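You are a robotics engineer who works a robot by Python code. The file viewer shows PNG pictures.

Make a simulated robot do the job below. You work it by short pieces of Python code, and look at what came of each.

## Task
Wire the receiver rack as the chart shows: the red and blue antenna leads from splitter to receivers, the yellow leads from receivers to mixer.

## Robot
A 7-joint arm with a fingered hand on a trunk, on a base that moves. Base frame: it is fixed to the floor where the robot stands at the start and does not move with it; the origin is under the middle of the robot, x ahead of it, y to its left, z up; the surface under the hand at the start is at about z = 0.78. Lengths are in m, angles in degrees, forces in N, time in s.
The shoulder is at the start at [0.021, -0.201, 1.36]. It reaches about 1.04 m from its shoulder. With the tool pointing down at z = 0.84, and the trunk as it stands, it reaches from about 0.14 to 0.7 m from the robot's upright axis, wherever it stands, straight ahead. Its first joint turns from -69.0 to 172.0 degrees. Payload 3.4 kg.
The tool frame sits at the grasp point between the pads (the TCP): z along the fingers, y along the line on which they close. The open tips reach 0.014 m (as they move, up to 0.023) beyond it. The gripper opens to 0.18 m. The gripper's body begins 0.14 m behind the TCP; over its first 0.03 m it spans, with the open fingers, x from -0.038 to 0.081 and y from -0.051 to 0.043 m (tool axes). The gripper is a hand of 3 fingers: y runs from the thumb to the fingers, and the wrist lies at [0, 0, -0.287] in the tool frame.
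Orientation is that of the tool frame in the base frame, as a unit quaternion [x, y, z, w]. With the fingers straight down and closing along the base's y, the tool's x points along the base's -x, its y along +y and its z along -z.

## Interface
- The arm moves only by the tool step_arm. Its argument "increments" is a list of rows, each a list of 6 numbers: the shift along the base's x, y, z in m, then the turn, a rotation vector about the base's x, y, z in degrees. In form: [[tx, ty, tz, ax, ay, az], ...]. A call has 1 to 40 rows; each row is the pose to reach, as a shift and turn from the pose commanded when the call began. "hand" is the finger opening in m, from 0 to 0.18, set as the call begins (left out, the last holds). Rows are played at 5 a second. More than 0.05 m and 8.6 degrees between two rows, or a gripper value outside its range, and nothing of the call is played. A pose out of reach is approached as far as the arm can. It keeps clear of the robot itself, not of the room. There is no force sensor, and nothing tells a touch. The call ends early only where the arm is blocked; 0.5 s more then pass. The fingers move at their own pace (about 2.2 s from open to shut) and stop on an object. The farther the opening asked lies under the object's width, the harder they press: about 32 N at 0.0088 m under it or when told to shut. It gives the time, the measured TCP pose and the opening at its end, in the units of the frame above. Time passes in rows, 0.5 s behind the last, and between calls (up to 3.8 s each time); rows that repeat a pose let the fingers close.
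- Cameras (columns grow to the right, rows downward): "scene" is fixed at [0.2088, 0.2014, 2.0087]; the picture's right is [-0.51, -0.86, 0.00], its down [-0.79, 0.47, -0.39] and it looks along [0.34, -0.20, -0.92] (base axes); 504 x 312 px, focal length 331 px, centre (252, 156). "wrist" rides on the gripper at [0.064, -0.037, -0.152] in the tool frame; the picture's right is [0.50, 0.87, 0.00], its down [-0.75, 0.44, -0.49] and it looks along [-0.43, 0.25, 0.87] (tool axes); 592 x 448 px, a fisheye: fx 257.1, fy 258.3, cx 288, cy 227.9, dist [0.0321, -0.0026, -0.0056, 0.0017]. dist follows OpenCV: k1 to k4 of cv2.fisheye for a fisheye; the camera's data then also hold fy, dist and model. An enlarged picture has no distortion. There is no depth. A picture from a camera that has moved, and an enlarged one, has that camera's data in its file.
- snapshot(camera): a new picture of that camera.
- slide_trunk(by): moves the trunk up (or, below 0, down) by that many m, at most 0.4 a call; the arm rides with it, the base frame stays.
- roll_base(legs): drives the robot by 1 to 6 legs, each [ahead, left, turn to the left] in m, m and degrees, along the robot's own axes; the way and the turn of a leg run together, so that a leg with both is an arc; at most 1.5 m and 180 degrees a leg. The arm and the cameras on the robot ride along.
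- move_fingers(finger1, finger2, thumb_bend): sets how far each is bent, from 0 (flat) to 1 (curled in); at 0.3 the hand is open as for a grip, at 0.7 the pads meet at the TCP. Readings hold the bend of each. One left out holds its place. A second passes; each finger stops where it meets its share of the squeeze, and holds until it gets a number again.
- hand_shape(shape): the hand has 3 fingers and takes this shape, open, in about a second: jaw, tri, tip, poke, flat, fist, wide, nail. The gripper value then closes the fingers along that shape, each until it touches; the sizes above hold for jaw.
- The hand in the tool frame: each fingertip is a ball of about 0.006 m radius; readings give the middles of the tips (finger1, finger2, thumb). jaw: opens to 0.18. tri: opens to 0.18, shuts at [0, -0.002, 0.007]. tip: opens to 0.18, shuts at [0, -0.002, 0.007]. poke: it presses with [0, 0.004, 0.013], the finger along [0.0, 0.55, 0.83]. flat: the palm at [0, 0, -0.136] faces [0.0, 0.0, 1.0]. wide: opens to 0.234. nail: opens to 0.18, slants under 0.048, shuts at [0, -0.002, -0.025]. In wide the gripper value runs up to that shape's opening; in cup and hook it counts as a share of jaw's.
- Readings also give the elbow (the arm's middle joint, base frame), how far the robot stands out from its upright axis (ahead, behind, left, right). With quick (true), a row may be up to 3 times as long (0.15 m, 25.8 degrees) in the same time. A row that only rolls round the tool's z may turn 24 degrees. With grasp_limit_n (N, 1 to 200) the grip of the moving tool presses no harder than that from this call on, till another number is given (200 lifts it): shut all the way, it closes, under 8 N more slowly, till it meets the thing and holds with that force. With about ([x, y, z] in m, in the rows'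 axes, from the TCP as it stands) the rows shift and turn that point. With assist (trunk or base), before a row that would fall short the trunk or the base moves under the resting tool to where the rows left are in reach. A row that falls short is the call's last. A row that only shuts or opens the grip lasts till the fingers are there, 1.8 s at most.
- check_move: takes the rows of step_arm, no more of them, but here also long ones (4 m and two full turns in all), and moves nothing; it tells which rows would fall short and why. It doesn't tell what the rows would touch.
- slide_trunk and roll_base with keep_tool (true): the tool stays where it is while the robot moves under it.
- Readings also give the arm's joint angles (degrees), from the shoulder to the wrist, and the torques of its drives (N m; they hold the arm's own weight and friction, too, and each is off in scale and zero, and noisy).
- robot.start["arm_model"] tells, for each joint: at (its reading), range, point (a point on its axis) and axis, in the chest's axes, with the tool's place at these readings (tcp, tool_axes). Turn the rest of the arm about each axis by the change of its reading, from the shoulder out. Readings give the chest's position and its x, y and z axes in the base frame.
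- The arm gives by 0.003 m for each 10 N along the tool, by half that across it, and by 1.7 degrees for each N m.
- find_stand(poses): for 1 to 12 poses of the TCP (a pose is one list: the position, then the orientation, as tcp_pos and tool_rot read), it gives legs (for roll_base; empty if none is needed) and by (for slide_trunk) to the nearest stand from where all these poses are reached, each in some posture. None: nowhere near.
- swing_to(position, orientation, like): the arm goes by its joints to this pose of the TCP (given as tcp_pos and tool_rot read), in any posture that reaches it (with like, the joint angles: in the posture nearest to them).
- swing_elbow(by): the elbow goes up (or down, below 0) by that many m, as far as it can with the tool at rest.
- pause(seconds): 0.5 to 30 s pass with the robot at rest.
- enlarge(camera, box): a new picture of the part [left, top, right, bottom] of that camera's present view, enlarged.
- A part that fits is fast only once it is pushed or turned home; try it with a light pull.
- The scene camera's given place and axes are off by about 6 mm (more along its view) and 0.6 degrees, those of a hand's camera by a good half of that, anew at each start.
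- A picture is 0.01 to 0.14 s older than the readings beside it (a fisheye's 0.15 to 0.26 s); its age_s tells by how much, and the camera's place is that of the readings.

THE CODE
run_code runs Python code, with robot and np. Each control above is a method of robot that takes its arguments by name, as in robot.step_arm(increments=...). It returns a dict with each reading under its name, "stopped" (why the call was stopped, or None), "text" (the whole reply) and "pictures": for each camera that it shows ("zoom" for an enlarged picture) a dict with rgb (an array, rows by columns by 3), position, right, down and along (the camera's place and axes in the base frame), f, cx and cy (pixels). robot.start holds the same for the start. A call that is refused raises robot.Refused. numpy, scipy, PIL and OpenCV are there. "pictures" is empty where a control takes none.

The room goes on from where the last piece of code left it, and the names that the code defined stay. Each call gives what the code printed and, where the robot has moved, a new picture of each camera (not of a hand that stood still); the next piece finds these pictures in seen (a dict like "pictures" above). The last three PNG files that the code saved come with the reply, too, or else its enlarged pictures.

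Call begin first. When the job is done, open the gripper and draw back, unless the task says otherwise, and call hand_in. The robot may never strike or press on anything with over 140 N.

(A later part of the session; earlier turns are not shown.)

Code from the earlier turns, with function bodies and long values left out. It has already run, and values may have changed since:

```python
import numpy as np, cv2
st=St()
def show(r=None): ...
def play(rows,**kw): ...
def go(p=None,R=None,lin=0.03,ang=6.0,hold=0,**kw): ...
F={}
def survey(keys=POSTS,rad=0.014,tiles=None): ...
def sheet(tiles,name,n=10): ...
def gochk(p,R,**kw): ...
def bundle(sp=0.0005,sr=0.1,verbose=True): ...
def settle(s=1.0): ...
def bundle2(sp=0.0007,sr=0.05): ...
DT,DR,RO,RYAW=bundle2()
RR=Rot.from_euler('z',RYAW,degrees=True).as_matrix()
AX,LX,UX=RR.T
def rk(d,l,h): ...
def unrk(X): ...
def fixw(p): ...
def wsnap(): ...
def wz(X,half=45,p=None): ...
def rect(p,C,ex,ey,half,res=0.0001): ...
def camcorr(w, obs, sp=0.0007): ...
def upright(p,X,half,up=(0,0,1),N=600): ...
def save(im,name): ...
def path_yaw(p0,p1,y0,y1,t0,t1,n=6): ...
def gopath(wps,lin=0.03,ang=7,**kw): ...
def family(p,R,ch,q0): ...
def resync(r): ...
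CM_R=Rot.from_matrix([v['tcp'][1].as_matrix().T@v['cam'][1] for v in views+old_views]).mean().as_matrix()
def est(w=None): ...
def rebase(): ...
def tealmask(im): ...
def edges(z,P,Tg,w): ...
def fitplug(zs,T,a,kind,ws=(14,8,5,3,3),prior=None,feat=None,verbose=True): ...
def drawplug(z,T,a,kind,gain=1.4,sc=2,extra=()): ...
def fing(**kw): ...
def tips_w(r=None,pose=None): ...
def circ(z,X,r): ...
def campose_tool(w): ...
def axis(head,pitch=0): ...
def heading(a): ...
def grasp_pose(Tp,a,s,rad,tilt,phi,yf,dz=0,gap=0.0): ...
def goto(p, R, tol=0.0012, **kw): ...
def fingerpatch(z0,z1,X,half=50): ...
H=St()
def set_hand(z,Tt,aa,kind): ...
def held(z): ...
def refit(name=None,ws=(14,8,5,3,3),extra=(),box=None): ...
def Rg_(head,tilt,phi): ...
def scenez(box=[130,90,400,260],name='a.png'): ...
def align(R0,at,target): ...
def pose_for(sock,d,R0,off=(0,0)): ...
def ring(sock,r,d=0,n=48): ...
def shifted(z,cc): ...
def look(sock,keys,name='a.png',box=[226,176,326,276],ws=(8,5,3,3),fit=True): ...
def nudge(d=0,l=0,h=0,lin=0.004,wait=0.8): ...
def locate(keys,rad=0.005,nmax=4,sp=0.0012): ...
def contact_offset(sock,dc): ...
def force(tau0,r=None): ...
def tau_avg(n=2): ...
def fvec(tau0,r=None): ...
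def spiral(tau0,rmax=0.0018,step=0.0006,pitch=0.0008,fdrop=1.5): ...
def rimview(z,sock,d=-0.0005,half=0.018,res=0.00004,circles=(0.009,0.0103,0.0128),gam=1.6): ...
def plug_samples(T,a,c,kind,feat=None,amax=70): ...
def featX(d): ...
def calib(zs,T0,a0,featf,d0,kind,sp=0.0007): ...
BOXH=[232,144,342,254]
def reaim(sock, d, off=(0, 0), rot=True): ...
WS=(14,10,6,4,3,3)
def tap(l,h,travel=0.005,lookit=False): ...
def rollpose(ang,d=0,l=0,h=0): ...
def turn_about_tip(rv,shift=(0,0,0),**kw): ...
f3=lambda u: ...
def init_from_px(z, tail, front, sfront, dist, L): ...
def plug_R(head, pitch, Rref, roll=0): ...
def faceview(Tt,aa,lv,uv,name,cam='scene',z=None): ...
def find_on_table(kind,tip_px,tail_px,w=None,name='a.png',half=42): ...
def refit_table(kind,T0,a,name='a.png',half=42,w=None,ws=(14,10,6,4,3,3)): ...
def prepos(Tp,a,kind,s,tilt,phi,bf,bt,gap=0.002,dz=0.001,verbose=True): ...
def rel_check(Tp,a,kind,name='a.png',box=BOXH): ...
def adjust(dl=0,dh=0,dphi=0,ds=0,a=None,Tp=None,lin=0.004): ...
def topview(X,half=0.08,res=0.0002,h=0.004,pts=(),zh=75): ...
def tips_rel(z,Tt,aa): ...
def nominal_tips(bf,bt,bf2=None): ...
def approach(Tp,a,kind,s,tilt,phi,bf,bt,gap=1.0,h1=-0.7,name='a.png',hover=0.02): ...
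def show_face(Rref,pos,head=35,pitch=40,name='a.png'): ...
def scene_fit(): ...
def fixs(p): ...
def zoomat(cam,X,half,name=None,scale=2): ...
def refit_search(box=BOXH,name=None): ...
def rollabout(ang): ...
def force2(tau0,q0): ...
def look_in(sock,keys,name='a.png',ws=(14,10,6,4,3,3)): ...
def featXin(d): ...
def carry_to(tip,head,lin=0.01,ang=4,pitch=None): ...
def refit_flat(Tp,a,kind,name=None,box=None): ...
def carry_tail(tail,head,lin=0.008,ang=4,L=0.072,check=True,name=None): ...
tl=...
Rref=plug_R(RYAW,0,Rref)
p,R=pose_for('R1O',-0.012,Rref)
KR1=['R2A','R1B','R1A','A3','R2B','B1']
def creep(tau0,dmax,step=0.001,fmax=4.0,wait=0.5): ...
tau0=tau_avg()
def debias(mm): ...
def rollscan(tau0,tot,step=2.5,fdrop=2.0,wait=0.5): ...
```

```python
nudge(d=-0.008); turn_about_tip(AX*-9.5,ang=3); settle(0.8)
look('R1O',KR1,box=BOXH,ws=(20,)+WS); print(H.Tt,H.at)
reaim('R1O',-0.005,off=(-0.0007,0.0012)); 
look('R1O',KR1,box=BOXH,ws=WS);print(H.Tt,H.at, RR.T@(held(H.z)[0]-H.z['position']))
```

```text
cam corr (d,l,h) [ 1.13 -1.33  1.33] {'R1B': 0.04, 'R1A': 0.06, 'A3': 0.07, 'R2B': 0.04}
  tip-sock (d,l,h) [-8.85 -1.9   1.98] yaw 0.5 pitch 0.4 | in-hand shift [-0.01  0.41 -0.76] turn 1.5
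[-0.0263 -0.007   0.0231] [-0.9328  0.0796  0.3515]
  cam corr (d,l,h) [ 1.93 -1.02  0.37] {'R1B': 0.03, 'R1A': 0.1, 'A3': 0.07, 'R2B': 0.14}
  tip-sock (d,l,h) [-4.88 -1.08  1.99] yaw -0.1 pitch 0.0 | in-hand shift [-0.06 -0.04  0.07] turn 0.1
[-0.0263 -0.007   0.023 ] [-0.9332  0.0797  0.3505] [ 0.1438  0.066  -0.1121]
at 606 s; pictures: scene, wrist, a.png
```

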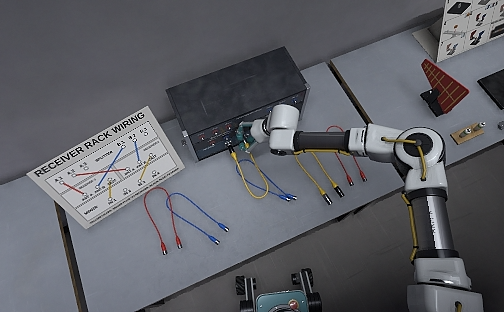

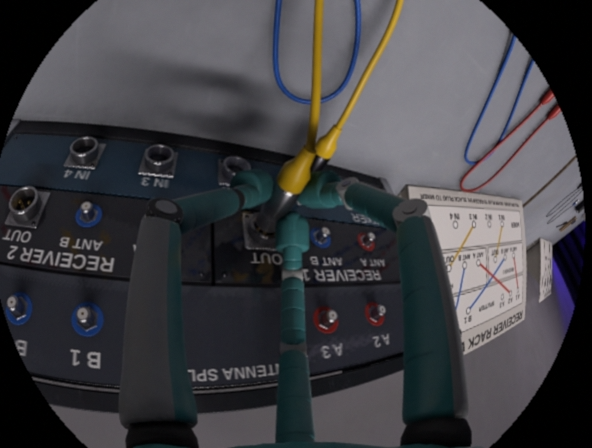

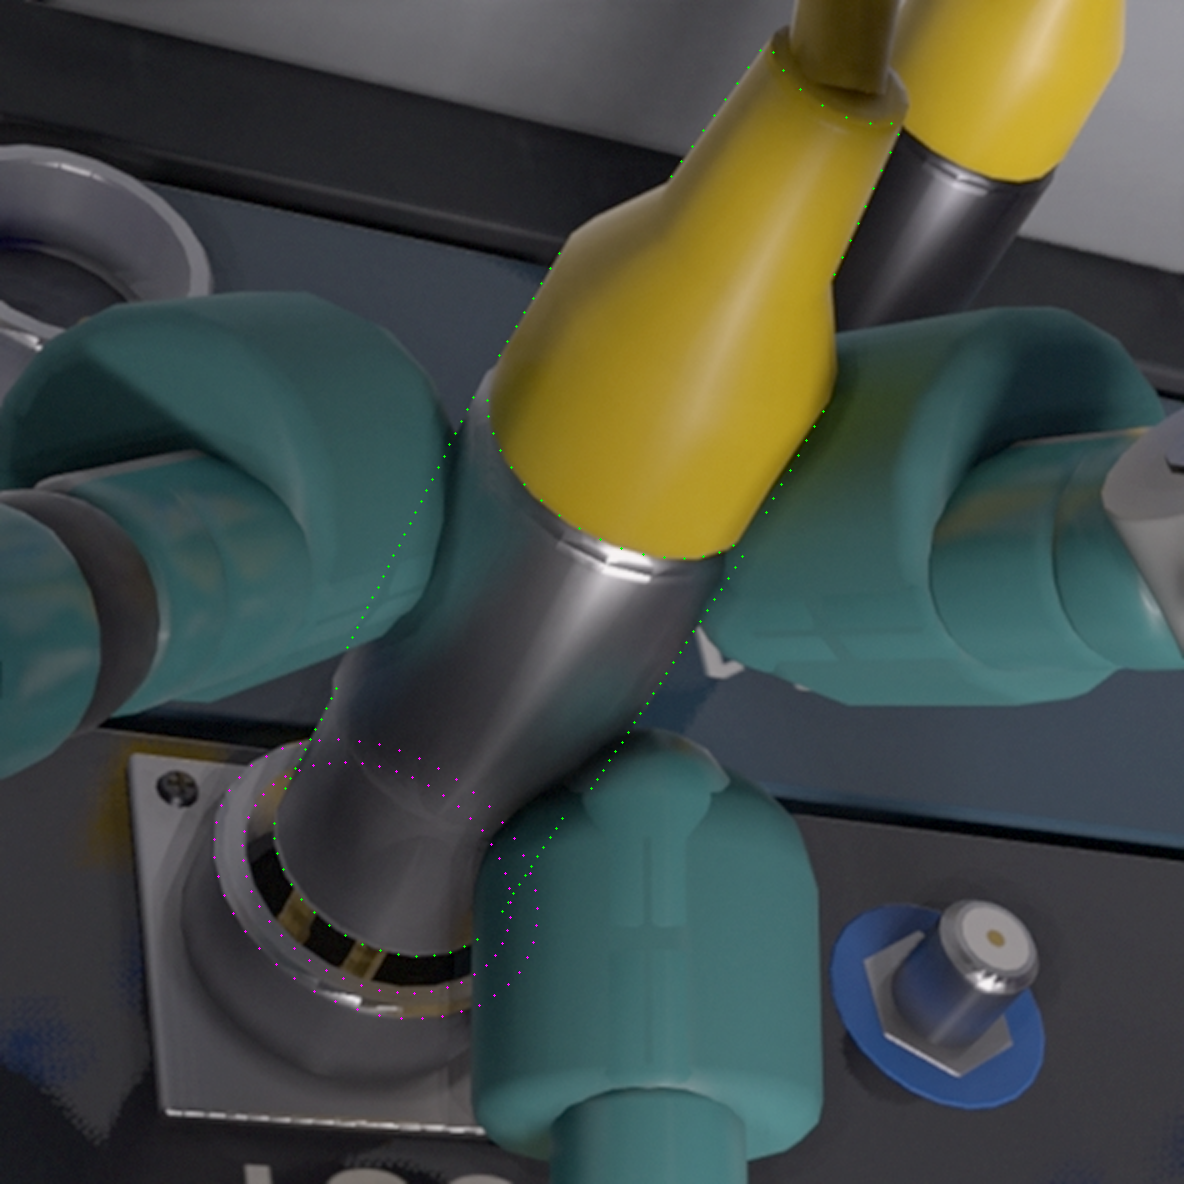

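```python
H.bias=1.97
def etrue():
    v=RR.T@(held(H.z)[0]-H.z['position']); v/=np.linalg.norm(v); return H.e+v*H.bias/1000
def centre(sock,keys,d=-0.003,tgt=(0,0),tol=0.00025,n=5,first=False):
    for i in range(n):
        if i or first: look(sock,keys,None,box=BOXH,ws=WS)
        e=etrue(); dl,dh=tgt[0]-e[1],tgt[1]-e[2]; print('   true',(e*1000).round(2))
        if np.hypot(dl,dh)<tol and abs(e[0]-d)<0.001: return e
        p=st.p+RR@np.array([d-e[0],dl,dh])
        play([(p-AX*0.004,st.R),(p-AX*0.004,st.R),(p-AX*0.002,st.R),(p,st.R)]); settle(0.8)
    look(sock,keys,None,box=BOXH,ws=WS); e=etrue(); print('   true',(e*1000).round(2)); return e
centre('R1O',KR1); tau0=tau_avg()
creep(tau0,0.008); settle(0.5)
look('R1O',KR1,box=BOXH,ws=(5,3,3)); print(etrue()*1000); contact_offset('R1O',0.0); print(fvec(tau0).round(1))
```

```text
true [-3.42 -0.41  0.85]
  cam corr (d,l,h) [ 1.43 -0.97  0.67] {'R1B': 0.05, 'R1A': 0.08, 'A3': 0.02, 'R2B': 0.11}
  tip-sock (d,l,h) [-4.48 -0.17  0.2 ] yaw -0.0 pitch -0.1 | in-hand shift [ 0.06  0.03 -0.06] turn 0.0
   true [-3.02  0.5  -0.94]
  cam corr (d,l,h) [ 0.05 -0.67  1.25] {'R1B': 0.05, 'R1A': 0.13, 'A3': 0.09, 'R2B': 0.14}
  tip-sock (d,l,h) [-3.68 -0.93  0.53] yaw -0.2 pitch -0.0 | in-hand shift [ 0.   -0.01  0.02] turn 0.0
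   true [-2.22 -0.26 -0.61]
  cam corr (d,l,h) [ 0.23 -0.34  1.21] {'R1B': 0.06, 'R1A': 0.13, 'A3': 0.07, 'R2B': 0.26}
  tip-sock (d,l,h) [-5.2  -0.63  1.3 ] yaw -0.1 pitch -0.0 | in-hand shift [-0.01  0.01 -0.01] turn 0.0
   true [-3.74  0.04  0.17]
  creep F [0.1, 0.1, 0.4, 0.3, 3.2, 4.8]
  cam corr (d,l,h) [ 1.39 -1.12  1.11] {'R1B': 0.07, 'R1A': 0.03, 'A3': 0.06, 'R2B': 0.15}
  tip-sock (d,l,h) [-0.91 -0.8   1.17] yaw 0.4 pitch -0.3 | in-hand shift [-0.33 -0.08  0.18] turn 0.5
[ 0.55   -0.1248  0.0286]
  if touching: (d,l,h) [ 0.   -0.38  0.46] ray shift 1.23 mm
[ 7.6  0.  -3.2]
at 620 s; pictures: scene, wrist, a.png
```

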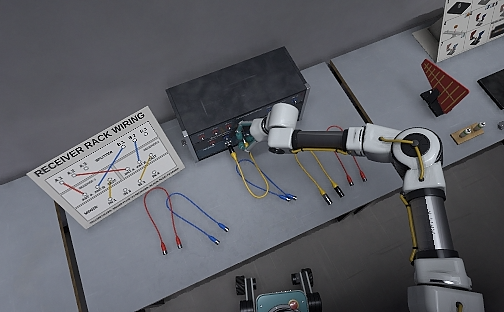

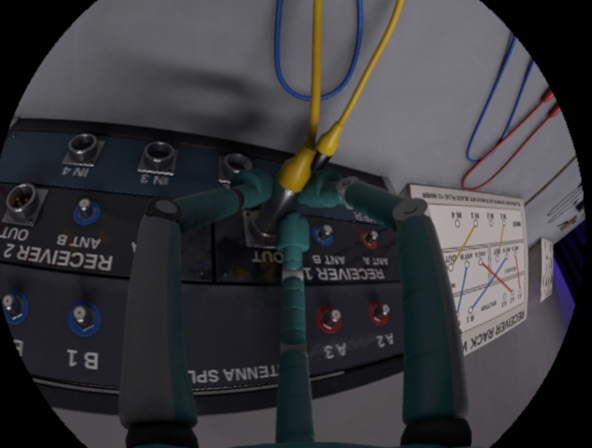

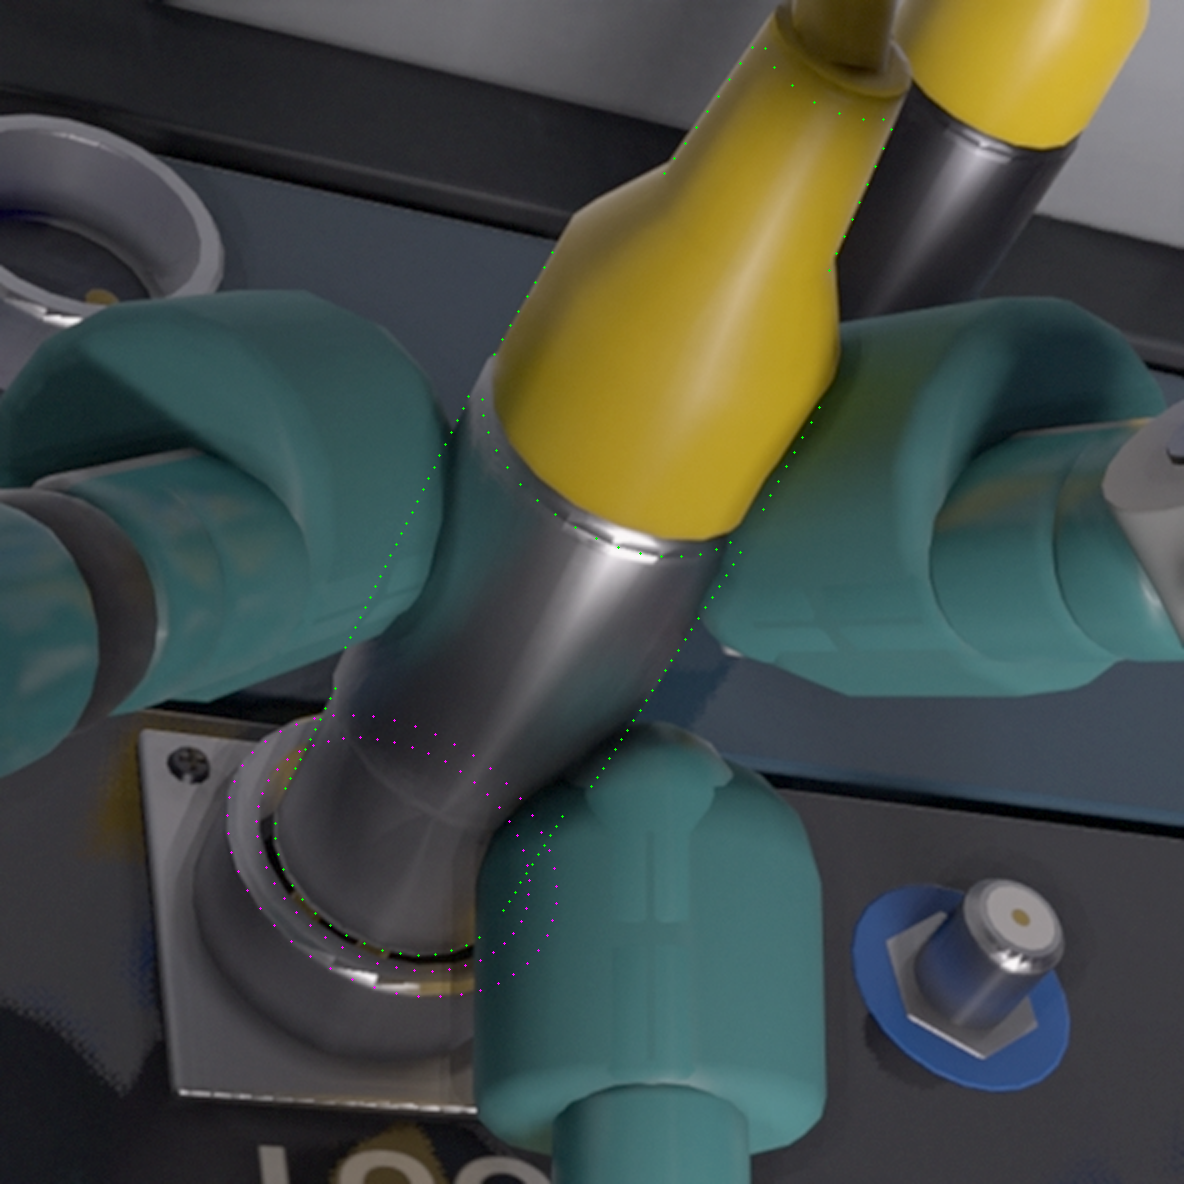

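```python
nudge(d=-0.008); look('R1O',KR1,None,box=BOXH,ws=(20,)+WS); print(H.Tt,H.at)
e=etrue(); pit=np.degrees(H.al[2]); yw=np.degrees(H.al[1])
turn_about_tip(-LX*(7-pit)-UX*yw,ang=3); settle(0.8)
centre('R1O',KR1,d=-0.004,tgt=(0,0.0013),tol=0.0004,first=True,n=3); tau0=tau_avg()
creep(tau0,0.009,fmax=3); settle(0.5)
look('R1O',KR1,box=BOXH,ws=WS); print(etrue()*1000); print(fvec(tau0).round(1))
```

```text
cam corr (d,l,h) [ 0.4  -0.11 -0.04] {'R1B': 0.05, 'R1A': 0.19, 'A3': 0.14, 'R2B': 0.32}
  tip-sock (d,l,h) [-6.56 -0.3   1.62] yaw 0.2 pitch 0.4 | in-hand shift [ 0.3   0.15 -0.13] turn 0.5
[-0.0263 -0.0069  0.023 ] [-0.9343  0.0873  0.3456]
  cam corr (d,l,h) [ 0.97 -1.11  1.84] {'R1B': 0.04, 'R1A': 0.12, 'A3': 0.02, 'R2B': 0.11}
  tip-sock (d,l,h) [-7.43 -1.    2.4 ] yaw 0.3 pitch 7.0 | in-hand shift [-0.12 -0.04  0.06] turn 0.1
   true [-5.85 -0.34  1.43]
  cam corr (d,l,h) [ 1.56 -1.25  0.55] {'R1B': 0.02, 'R1A': 0.06, 'A3': 0.08, 'R2B': 0.06}
  tip-sock (d,l,h) [-5.28 -0.14  1.93] yaw 0.3 pitch 7.0 | in-hand shift [-0.   -0.01  0.01] turn 0.0
   true [-3.7   0.53  0.96]
  cam corr (d,l,h) [ 1.5  -1.26  0.55] {'R1B': 0.01, 'R1A': 0.09, 'A3': 0.09, 'R2B': 0.07}
  tip-sock (d,l,h) [-5.48 -0.05  1.82] yaw 0.3 pitch 6.9 | in-hand shift [-0.02  0.    0.  ] turn 0.0
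   true [-3.9   0.62  0.85]
  cam corr (d,l,h) [ 0.19 -1.02  1.58] {'R1B': 0.03, 'R1A': 0.07, 'A3': 0.02, 'R2B': 0.13}
  tip-sock (d,l,h) [-6.04 -1.34  1.52] yaw 0.1 pitch 7.0 | in-hand shift [ 0.02 -0.   -0.01] turn 0.0
   true [-4.45 -0.67  0.55]
  creep F [0.1, 0.3, 0.2, 2.4, 4.3]
  cam corr (d,l,h) [-0.06 -0.35  0.77] {'R1B': 0.01, 'R1A': 0.03, 'A3': 0.03, 'R2B': 0.05}
  tip-sock (d,l,h) [-2.61 -2.28  2.55] yaw 0.0 pitch 7.1 | in-hand shift [-0.74 -0.11  0.22] turn 0.3
[-1.0349 -1.6145  1.5768]
[ 8.8  0.  -4.1]
at 636 s; pictures: scene, wrist, a.png
```

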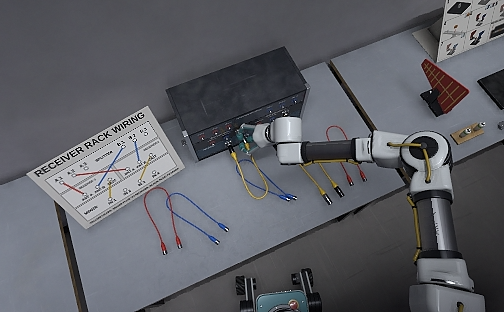

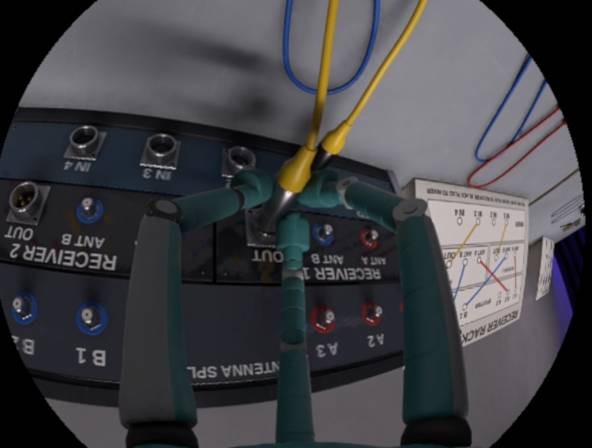

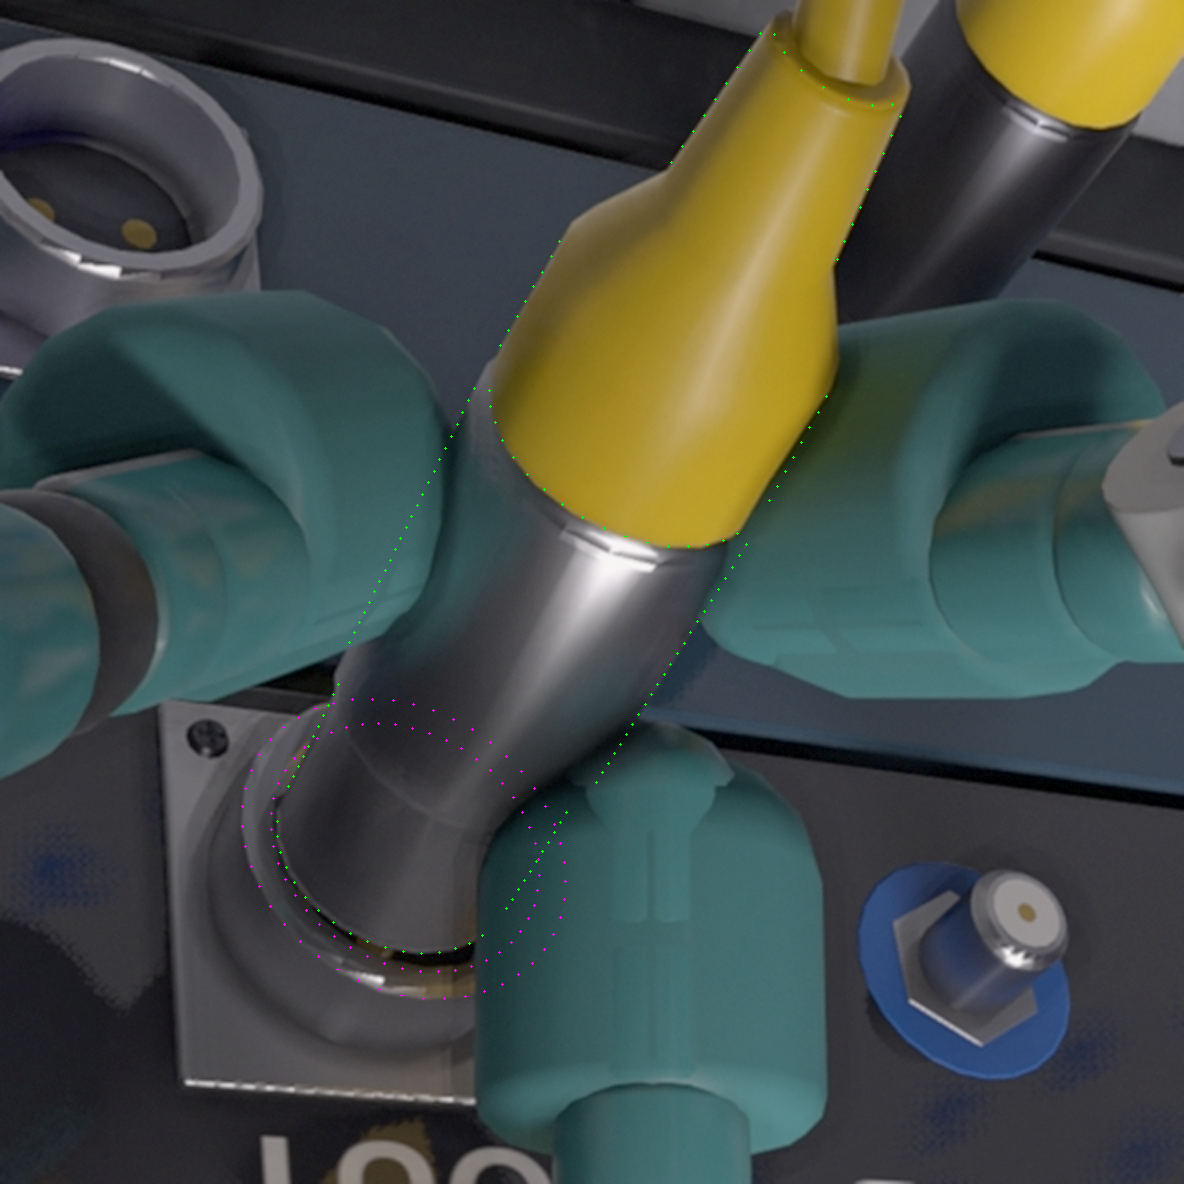

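```python
nudge(d=-0.007)
turn_about_tip(-LX*8,ang=3); settle(0.8)
centre('R1O',KR1,d=-0.005,tgt=(0.0003,0.003),tol=0.0006,first=True,n=3); tau0=tau_avg()
creep(tau0,0.009,fmax=2.0); settle(0.5)
look('R1O',KR1,box=BOXH,ws=WS); print(etrue()*1000); print(fvec(tau0).round(1))
```

```text
cam corr (d,l,h) [ 0.61 -0.53  2.08] {'R1B': 0.01, 'R1A': 0.05, 'A3': 0.04, 'R2B': 0.04}
  tip-sock (d,l,h) [-7.37 -1.45  2.01] yaw 0.1 pitch 15.0 | in-hand shift [ 1.11  0.23 -0.31] turn 0.3
   true [-5.67 -0.79  1.28]
  cam corr (d,l,h) [ 0.63 -0.21  1.15] {'R1B': 0.08, 'R1A': 0.05, 'A3': 0.08, 'R2B': 0.13}
  tip-sock (d,l,h) [-6.8   0.05  4.35] yaw 0.1 pitch 15.1 | in-hand shift [-0.01  0.01  0.01] turn 0.0
   true [-5.09  0.72  3.62]
  cam corr (d,l,h) [ 0.38 -1.02  0.43] {'R1B': 0.02, 'R1A': 0.04, 'A3': 0.03, 'R2B': 0.07}
  tip-sock (d,l,h) [-6.35 -0.92  3.82] yaw 0.1 pitch 15.1 | in-hand shift [ 0.04  0.01 -0.02] turn 0.0
   true [-4.64 -0.26  3.09]
  creep F [-0.4, -0.3, -0.2, -0.2, -0.1, 2.4]
  cam corr (d,l,h) [ 1.25 -0.27  1.31] {'R1B': 0.01, 'R1A': 0.06, 'A3': 0.03, 'R2B': 0.12}
  tip-sock (d,l,h) [-1.72 -0.79  3.51] yaw 0.1 pitch 15.1 | in-hand shift [-0.25  0.1  -0.  ] turn 0.1
[-0.0206 -0.1253  2.7802]
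[ 3.6  0.  -1.1]
at 651 s; pictures: scene, wrist, a.png
```

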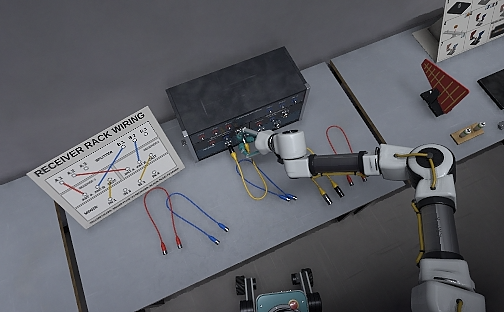

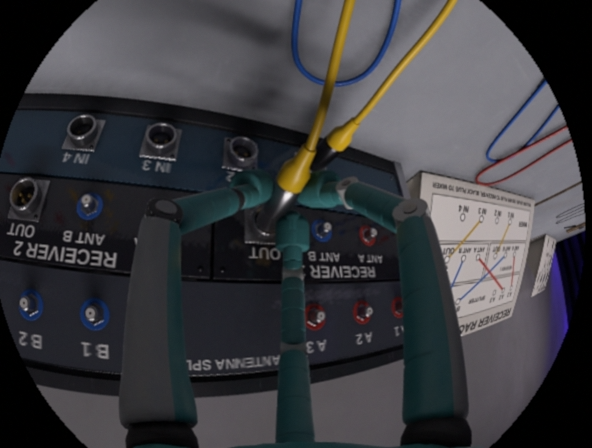

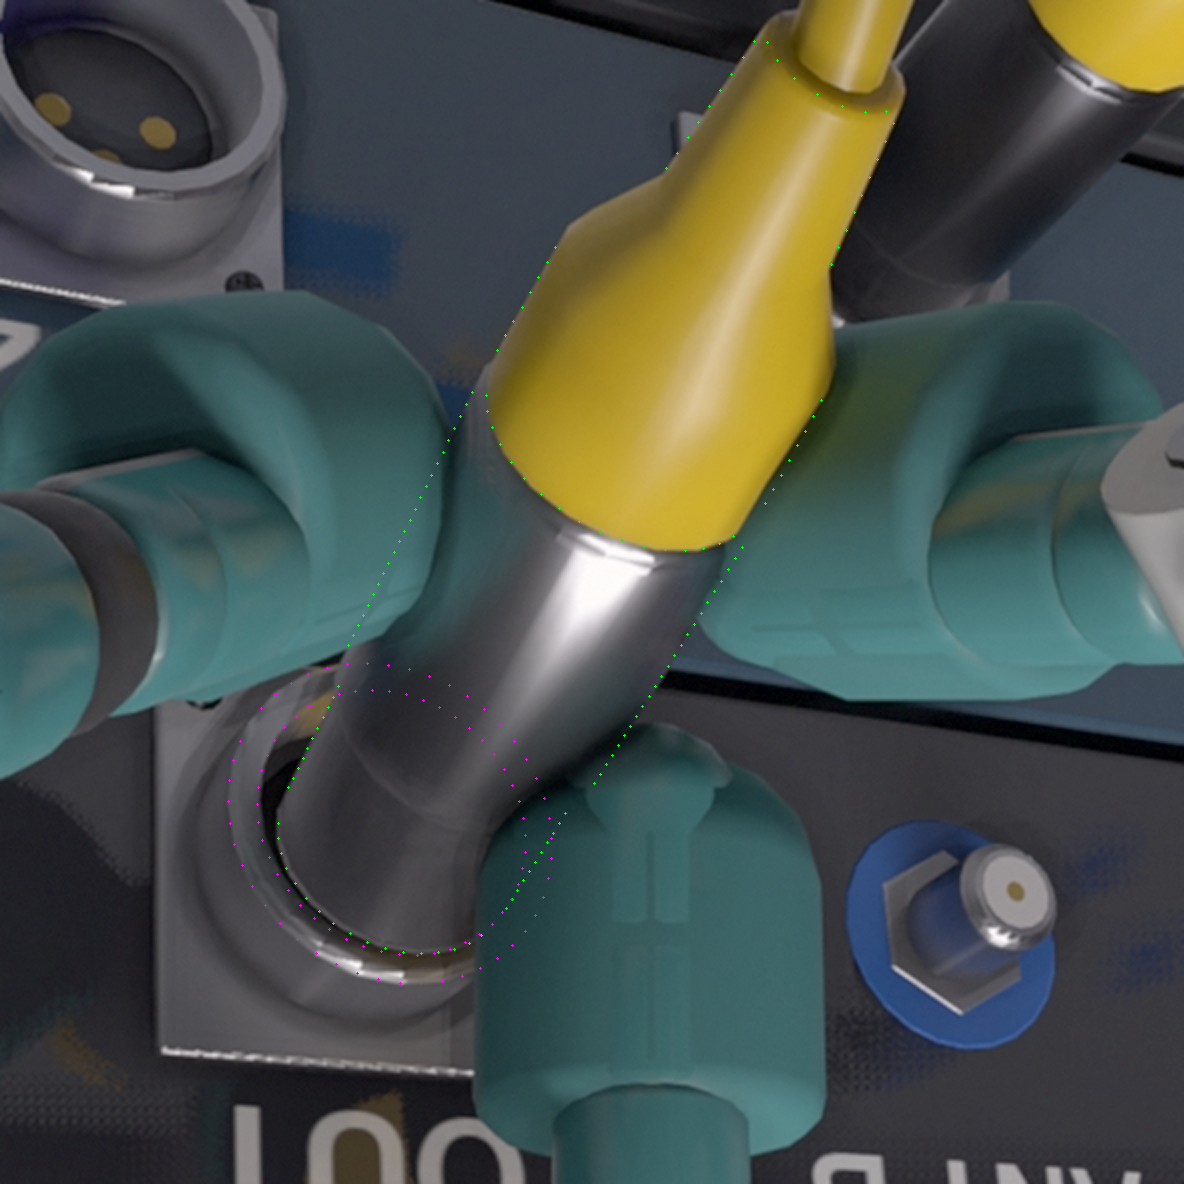

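```python
def stepf(tau0,rv=(0,0,0),l=0,h=0,ft=3.5,k=2000.,wait=0.5,dmax=0.0012):
    f=force(tau0); dd=float(np.clip((ft-f)/k,-0.001,dmax))
    turn_about_tip(rv,shift=(dd,l,h),ang=3); settle(wait); f=force(tau0); return dd,f
tot=0
for i in range(4):
    dd,f=stepf(tau0,h=-0.0009); tot+=dd; print('down',round(tot*1000,1),round(f,1),fvec(tau0).round(1))
look('R1O',KR1,None,box=BOXH,ws=WS); print(etrue()*1000)
for i in range(6):
    dd,f=stepf(tau0,rv=LX*2.5); tot+=dd; print('level',round(tot*1000,1),round(f,1),fvec(tau0).round(1))
look_in('R1O',KR1); print(etrue()*1000)
```

```text
down 0.6 2.8 [ 4.5  0.2 -1.4]
down 0.9 0.9 [ 3.5  0.3 -2.1]
down 2.1 3.7 [ 8.5  1.2 -3.9]
down 2.0 3.0 [ 7.9  0.9 -4.1]
  cam corr (d,l,h) [-0.03 -1.07  0.08] {'R1B': 0.02, 'R1A': 0.08, 'A3': 0.04, 'R2B': 0.11}
  tip-sock (d,l,h) [-1.75 -0.62  1.99] yaw 0.7 pitch 18.2 | in-hand shift [-1.23  0.07  1.49] turn 3.2
[-0.0423  0.0561  1.267 ]
level 2.3 1.8 [ 5.7  0.2 -3.4]
level 3.1 4.4 [12.4  2.5 -7.7]
level 2.7 3.2 [ 9.5  1.8 -6.6]
level 2.8 4.4 [10.6  0.9 -6.7]
level 2.4 2.0 [ 6.4  1.1 -5.5]
level 3.1 1.3 [ 4.   0.4 -3.6]
  cam corr (d,l,h) [ 1.21 -0.03  0.44] {'R1B': 0.02, 'R1A': 0.04, 'A3': 0.03, 'R2B': 0.03}
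  tip-sock (d,l,h) [ 2.89 -0.17  0.77] yaw 1.1 pitch 2.1 in-hand shift [ 0.4   0.35 -0.91]
[ 4.3502  0.5025 -0.3719]
at 663 s; pictures: scene, wrist, a.png
```

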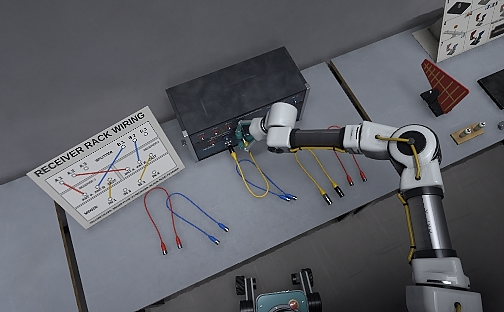

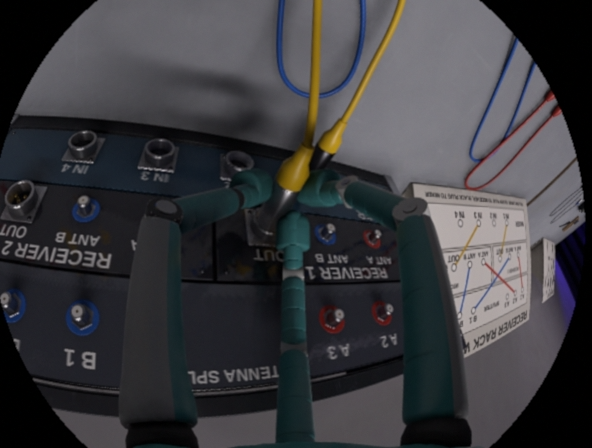

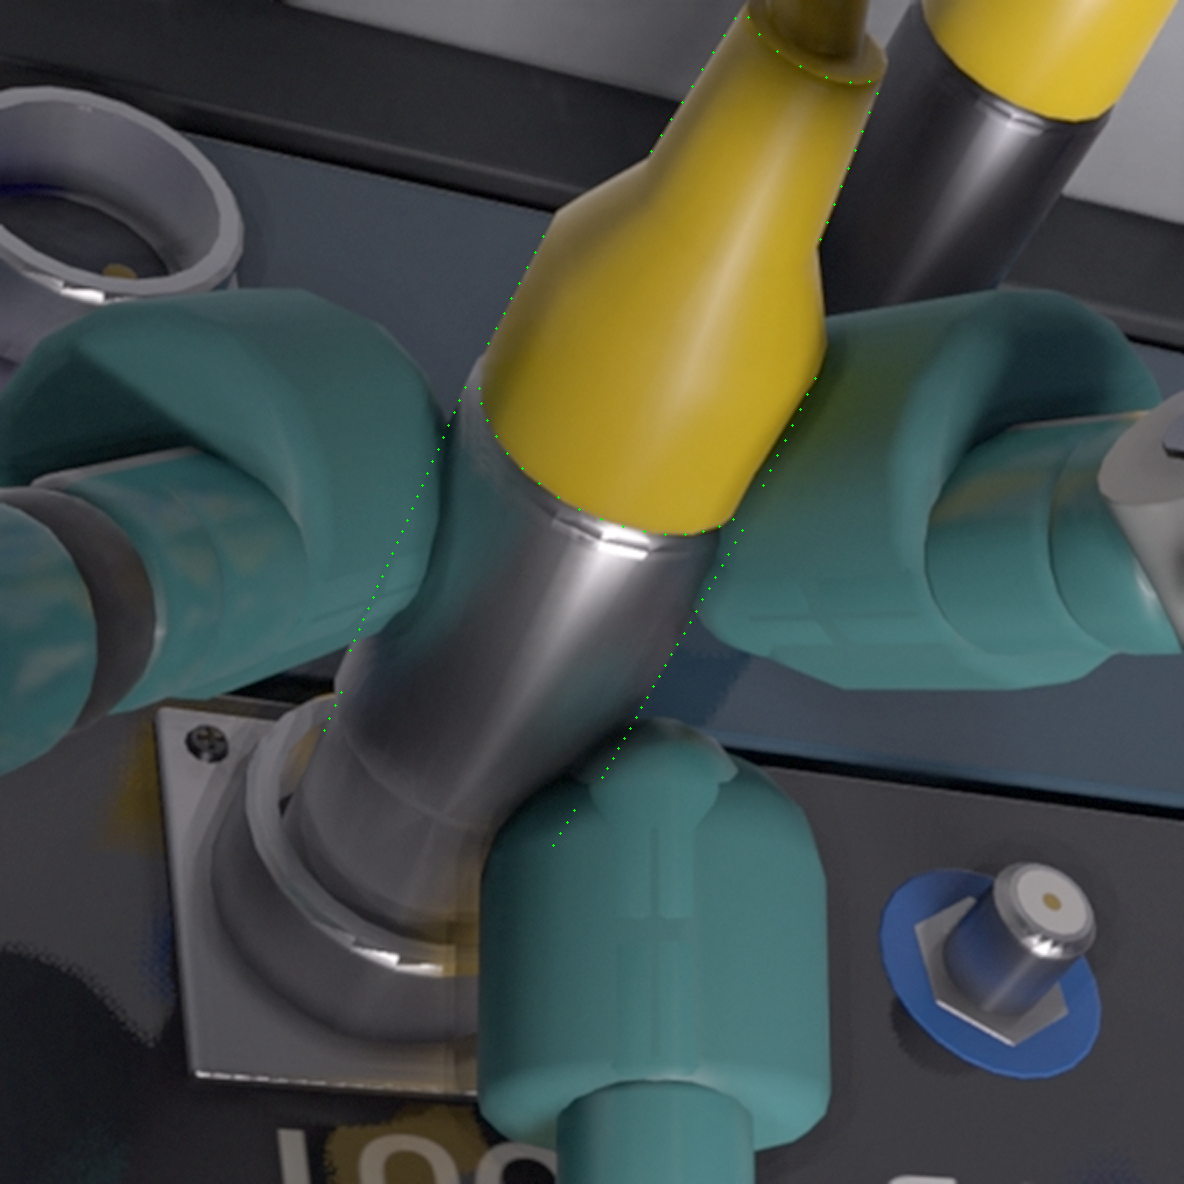

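```python
turn_about_tip(LX*1.5-UX*0.8,shift=(0,0,0.0007),ang=3); settle(0.5); print(force(tau0),fvec(tau0).round(1))
for i in range(12):
    nudge(d=0.001,wait=0.5); f=force(tau0); fv=fvec(tau0); print(i+1,round(f,1),fv.round(1))
    if f>13 or fv[0]>22: break
look_in('R1O',KR1); print(etrue()*1000)
```

```text
1.318886310192953 [ 2.7 -0.2 -1.8]
1 1.5 [ 3.3 -0.  -2.7]
2 0.6 [ 2.8  0.3 -3.3]
3 0.6 [ 2.3  0.1 -2.5]
4 0.8 [ 2.8  0.3 -3.1]
5 1.8 [ 3.2  1.  -2.6]
6 1.9 [ 4.1  0.8 -3.5]
7 3.1 [ 5.3 -0.3 -3.1]
8 5.5 [ 7.5  1.  -3.5]
9 6.9 [ 9.1  1.3 -4. ]
10 10.1 [13.2  2.  -5.4]
11 10.1 [12.9  1.8 -4.9]
12 10.7 [14.2  1.7 -6. ]
  cam corr (d,l,h) [ 0.57 -0.73  1.32] {'R1B': 0.01, 'R1A': 0.03, 'A3': 0.03, 'R2B': 0.04}
  tip-sock (d,l,h) [ 7.45 -0.07  0.41] yaw 0.4 pitch -0.3 in-hand shift [-1.36 -0.56 -0.74]
[ 8.8693  0.5822 -0.792 ]
at 676 s; pictures: scene, wrist, a.png
```

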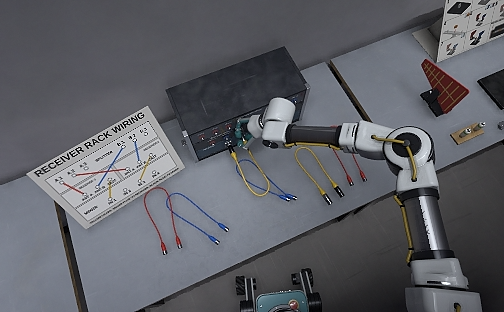

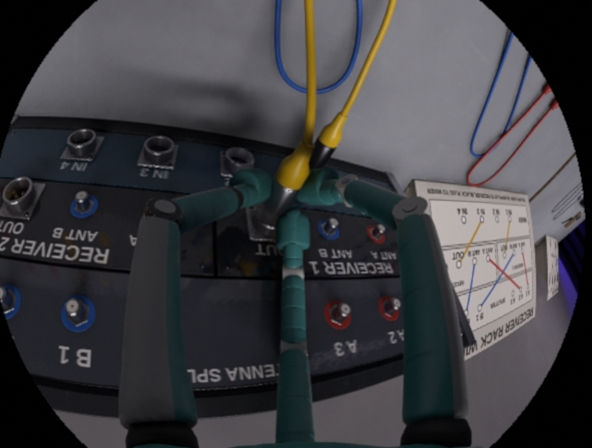

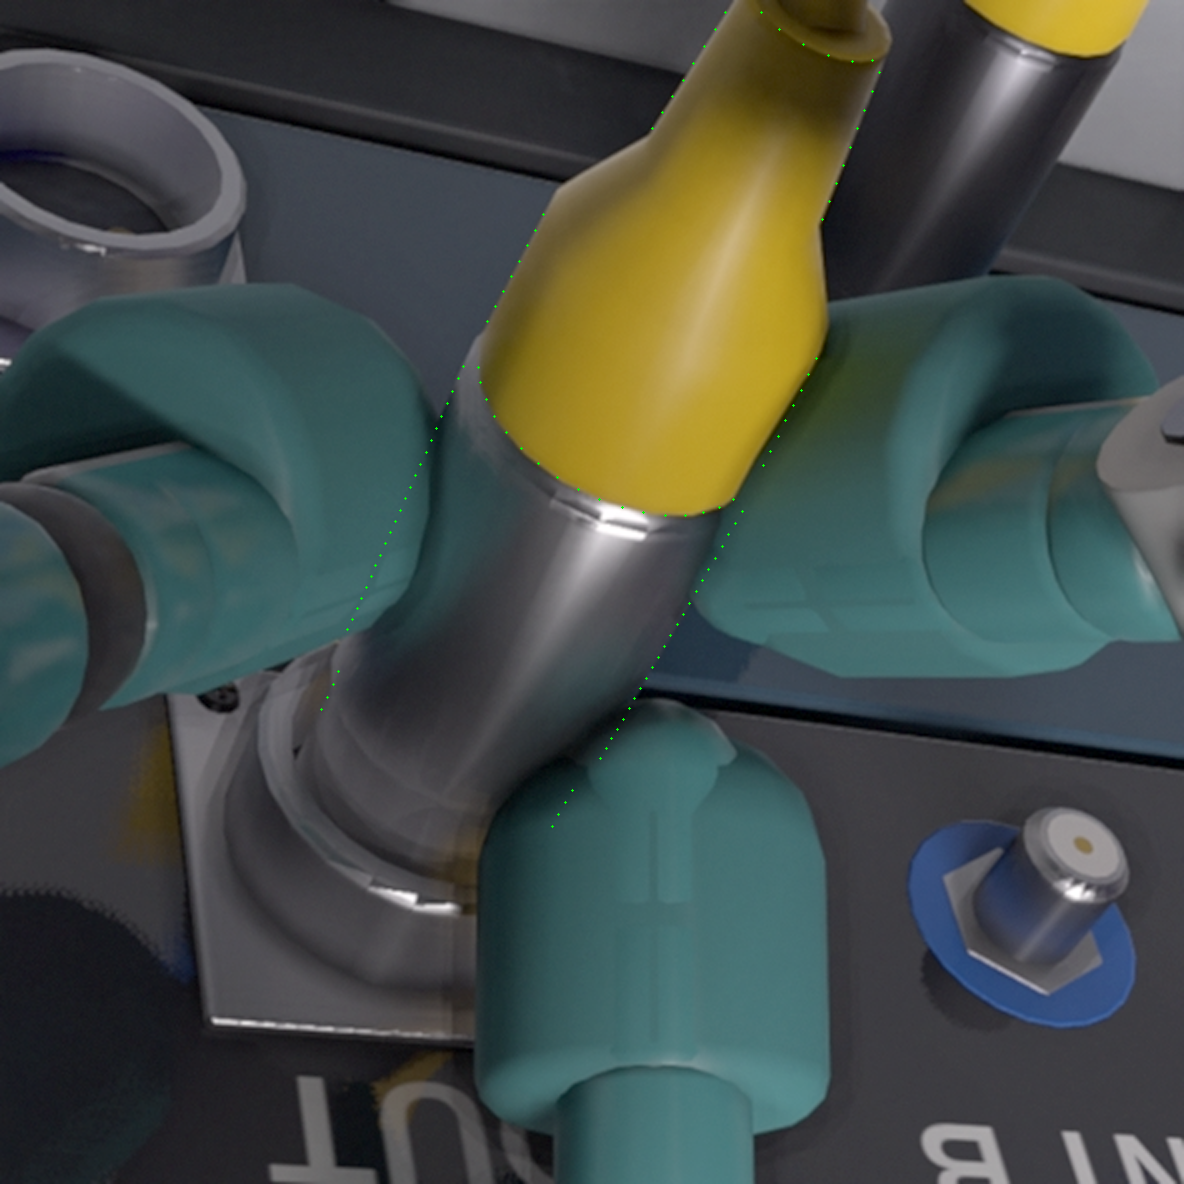

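```python
for i in range(2):
    nudge(d=0.001,wait=0.5); print(round(force(tau0),1),fvec(tau0).round(1))
look_in('R1O',KR1,None); print(etrue()*1000); show()
for i in range(14):
    nudge(d=-0.001,wait=0.5); f=force(tau0); print(-i-1,round(f,1),fvec(tau0).round(1))
    if f<-6: break
look_in('R1O',KR1); print(etrue()*1000); show()
```

```text
15.8 [16.3  6.9 -4.4]
13.8 [15.6  3.7 -4.6]
  cam corr (d,l,h) [ 1.17 -0.91  1.99] {'R1B': 0.08, 'A3': 0.02, 'R2B': 0.04, 'B1': 0.01}
  tip-sock (d,l,h) [12.99 -2.7   3.15] yaw -6.0 pitch 10.2 in-hand shift [ 4.6  -1.12  4.01]
[14.4653 -2.0639  2.0046]
t 678.2 pos [ 0.6925 -0.0367  0.9013] dp [-6.2772 -0.7494 -1.7498] drot [ 0.12 -0.34  0.28] gap 0.0117 stop None 
  q [91.0, 11.5, -119.5, 79.1, 93.1, -34.4, -30.5] tau [28.3, -1.43, 10.83, -7.36, -2.27, 3.18, 0.04]
-1 13.6 [16.6  3.4 -5.8]
-2 12.3 [13.8  3.1 -3.7]
-3 12.1 [13.9  3.2 -4.2]
-4 9.3 [11.   2.9 -3.9]
-5 8.9 [ 9.8  2.4 -2.6]
-6 5.9 [ 5.9  2.4 -1.5]
-7 5.2 [ 5.2  2.3 -1.4]
-8 4.4 [3.3 2.2 0.1]
-9 3.4 [ 3.8  2.5 -1.9]
-10 0.2 [-0.4  1.9 -0.4]
-11 -1.1 [-2.4  1.4  0.8]
-12 -1.5 [-3.2  1.4  1.3]
-13 -3.7 [-5.5  1.9  1.1]
-14 -2.2 [-4.9  4.4  0.9]
  cam corr (d,l,h) [ 0.16 -1.28  1.39] {'R1B': 0.02, 'R1A': 0.06, 'A3': 0.04, 'R2B': 0.06}
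  tip-sock (d,l,h) [ 6.05 -5.05  1.75] yaw -2.5 pitch 3.9 in-hand shift [-2.08  1.39 -1.6 ]
[ 7.5013 -4.4022  0.5841]
t 691.7 pos [ 0.6872 -0.0381  0.9034] dp [ 2.3317 -3.7435  0.3502] drot [-0.02 -0.22  0.41] gap 0.0117 stop None 
  q [92.1, 12.5, -121.0, 81.7, 91.8, -33.1, -28.3] tau [23.88, -3.37, 8.45, 2.45, 0.26, 0.68, 0.13]
at 692 s; pictures: scene, wrist, a.png
```

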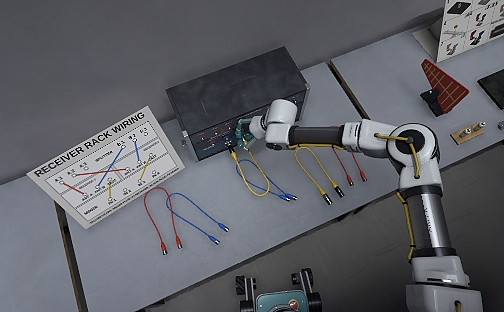

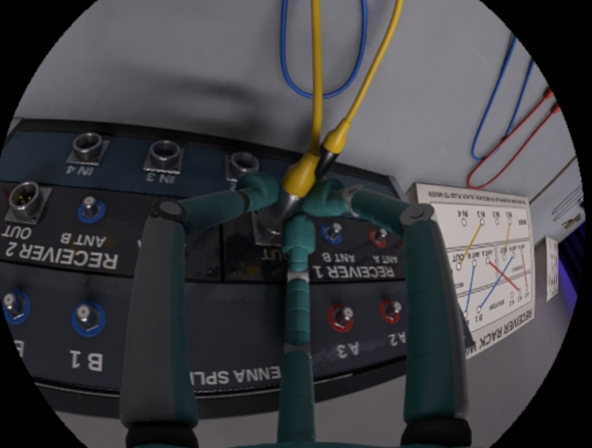

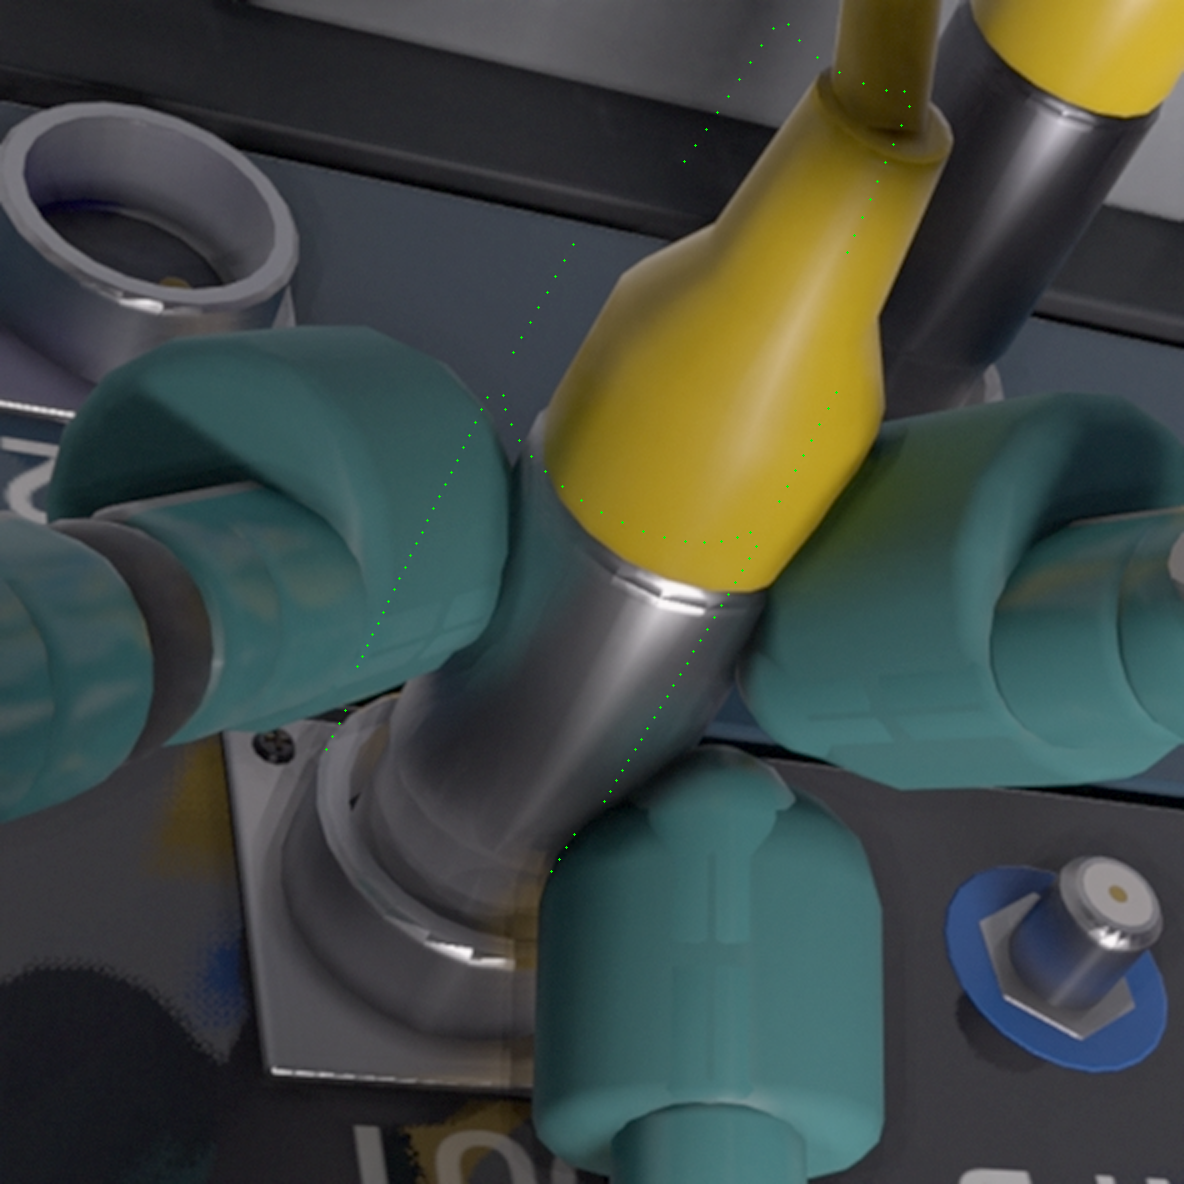

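```python
nudge(d=0.002,wait=0.3)
fing(finger1=0.67,finger2=0.675,thumb_bend=0.56)
tl=st.R.apply([0,1,0]); tz=st.R.apply([0,0,1])
go(st.p+tl*0.004-AX*0.003,lin=0.004); go(st.p-tz*0.03-AX*0.005,lin=0.008); go(st.p-tz*0.03-AX*0.03,lin=0.015); settle(0.8); show()
def check_seated(sock,keys,kind='X',name='a.png',d0=0.0088):
    cc=locate(keys); L=0.036 if kind=='X' else 0.02
    z=shifted(wz(F[sock]+AX*(d0-L),55 if kind=='X' else 40),cc); T0=F[sock]+AX*d0
    Tt,aa=fitplug([z],T0,AX,kind+'in',ws=(20,)+WS,verbose=False,prior=lambda T,a:list((RR.T@(T-T0))[1:]*1000*2))
    print('  seated fit (d,l,h)',((unrk(Tt)-unrk(F[sock]))*1000).round(2),'yaw/pitch',np.degrees((RR.T@aa)[1:]).round(1))
    if name: save(drawplug(z,Tt,aa,kind+'in'),name)
check_seated('R1O',KR1)
```

```text
Traceback (most recent call last):
  File "code119", line 1, in <module>
    nudge(d=0.002,wait=0.3)
    ~~~~~^^^^^^^^^^^^^^^^^^
  File "code46", line 25, in nudge
    go(st.p+RR@np.array([d,l,h]),lin=lin); settle(wait)
                                           ~~~~~~^^^^^^
  File "code24", line 3, in settle
    def settle(s=1.0): return upd(robot.pause(seconds=s))
                                  ~~~~~~~~~~~^^^^^^^^^^^
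Refused: 0.3 is not a number from 0.5 to 30
at 693 s; pictures: scene, wrist
```

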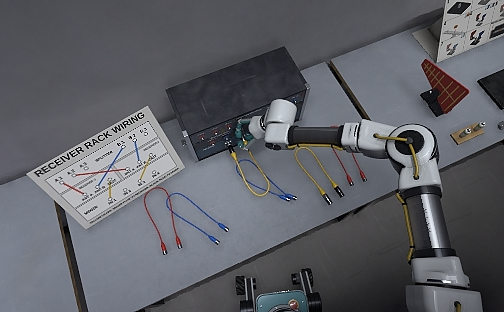

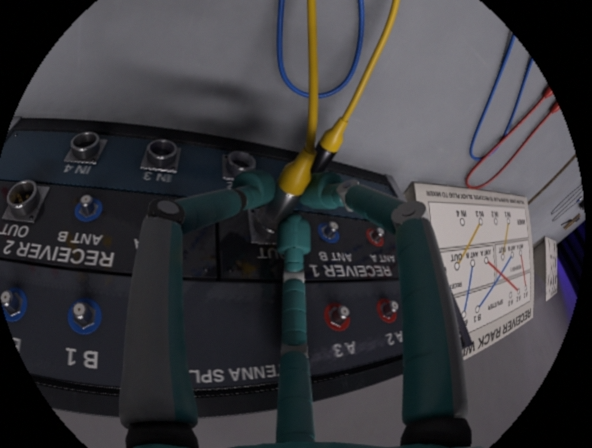

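```python
def release(bf=0.67,bt=0.56,side=0.004):
    fing(finger1=bf,finger2=bf+0.005,thumb_bend=bt)
    tl=st.R.apply([0,1,0]); tz=st.R.apply([0,0,1])
    go(st.p+tl*side-AX*0.003,lin=0.004); go(st.p-tz*0.03-AX*0.005,lin=0.008); go(st.p-tz*0.03-AX*0.03,lin=0.015); settle(0.8); show()
def check_seated(sock,keys,kind='X',name='a.png',d0=0.0088):
    cc=locate(keys); L=0.036 if kind=='X' else 0.02
    z=shifted(wz(F[sock]+AX*(d0-L),55 if kind=='X' else 40),cc); T0=F[sock]+AX*d0
    Tt,aa=fitplug([z],T0,AX,kind+'in',ws=(20,)+WS,verbose=False,prior=lambda T,a:list((RR.T@(T-T0))[1:]*1000*2))
    print('  seated fit (d,l,h)',((unrk(Tt)-unrk(F[sock]))*1000).round(2),'yaw/pitch',np.degrees((RR.T@aa)[1:]).round(1))
    if name: save(drawplug(z,Tt,aa,kind+'in'),name)
release()
check_seated('R1O',KR1); check_seated('IN1',KR1,name='b.png')
```

```text
bend [0.67, 0.67, 0.56] gap 0.0311 tips [[11.2, 6.7, 8.7], [-11.8, 6.7, 7.1], [0.1, -37.8, 6.9]]
t 698.2 pos [ 0.6268 -0.0432  0.9583] dp [-1.3824 -0.3852  0.2896] drot [ 0.15 -0.12  0.32] gap 0.0311 stop None 
  q [102.2, 21.0, -123.5, 100.1, 86.9, -33.6, -17.6] tau [21.61, -0.79, 7.22, -2.43, -0.83, 0.32, 0.1]
  cam corr (d,l,h) [ 1.78 -0.5   1.61] {'R1B': 0.02, 'R1A': 0.06, 'A3': 0.06}
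  seated fit (d,l,h) [ 5.76 -0.01  0.12] yaw/pitch [ 1.2 -2.5]
  cam corr (d,l,h) [ 1.78 -0.49  1.61] {'R1B': 0.02, 'R1A': 0.06, 'A3': 0.06}
  seated fit (d,l,h) [ 9.68 -0.21  0.06] yaw/pitch [-1.5  2.4]
at 698 s; pictures: scene, wrist, a.png, b.png
```

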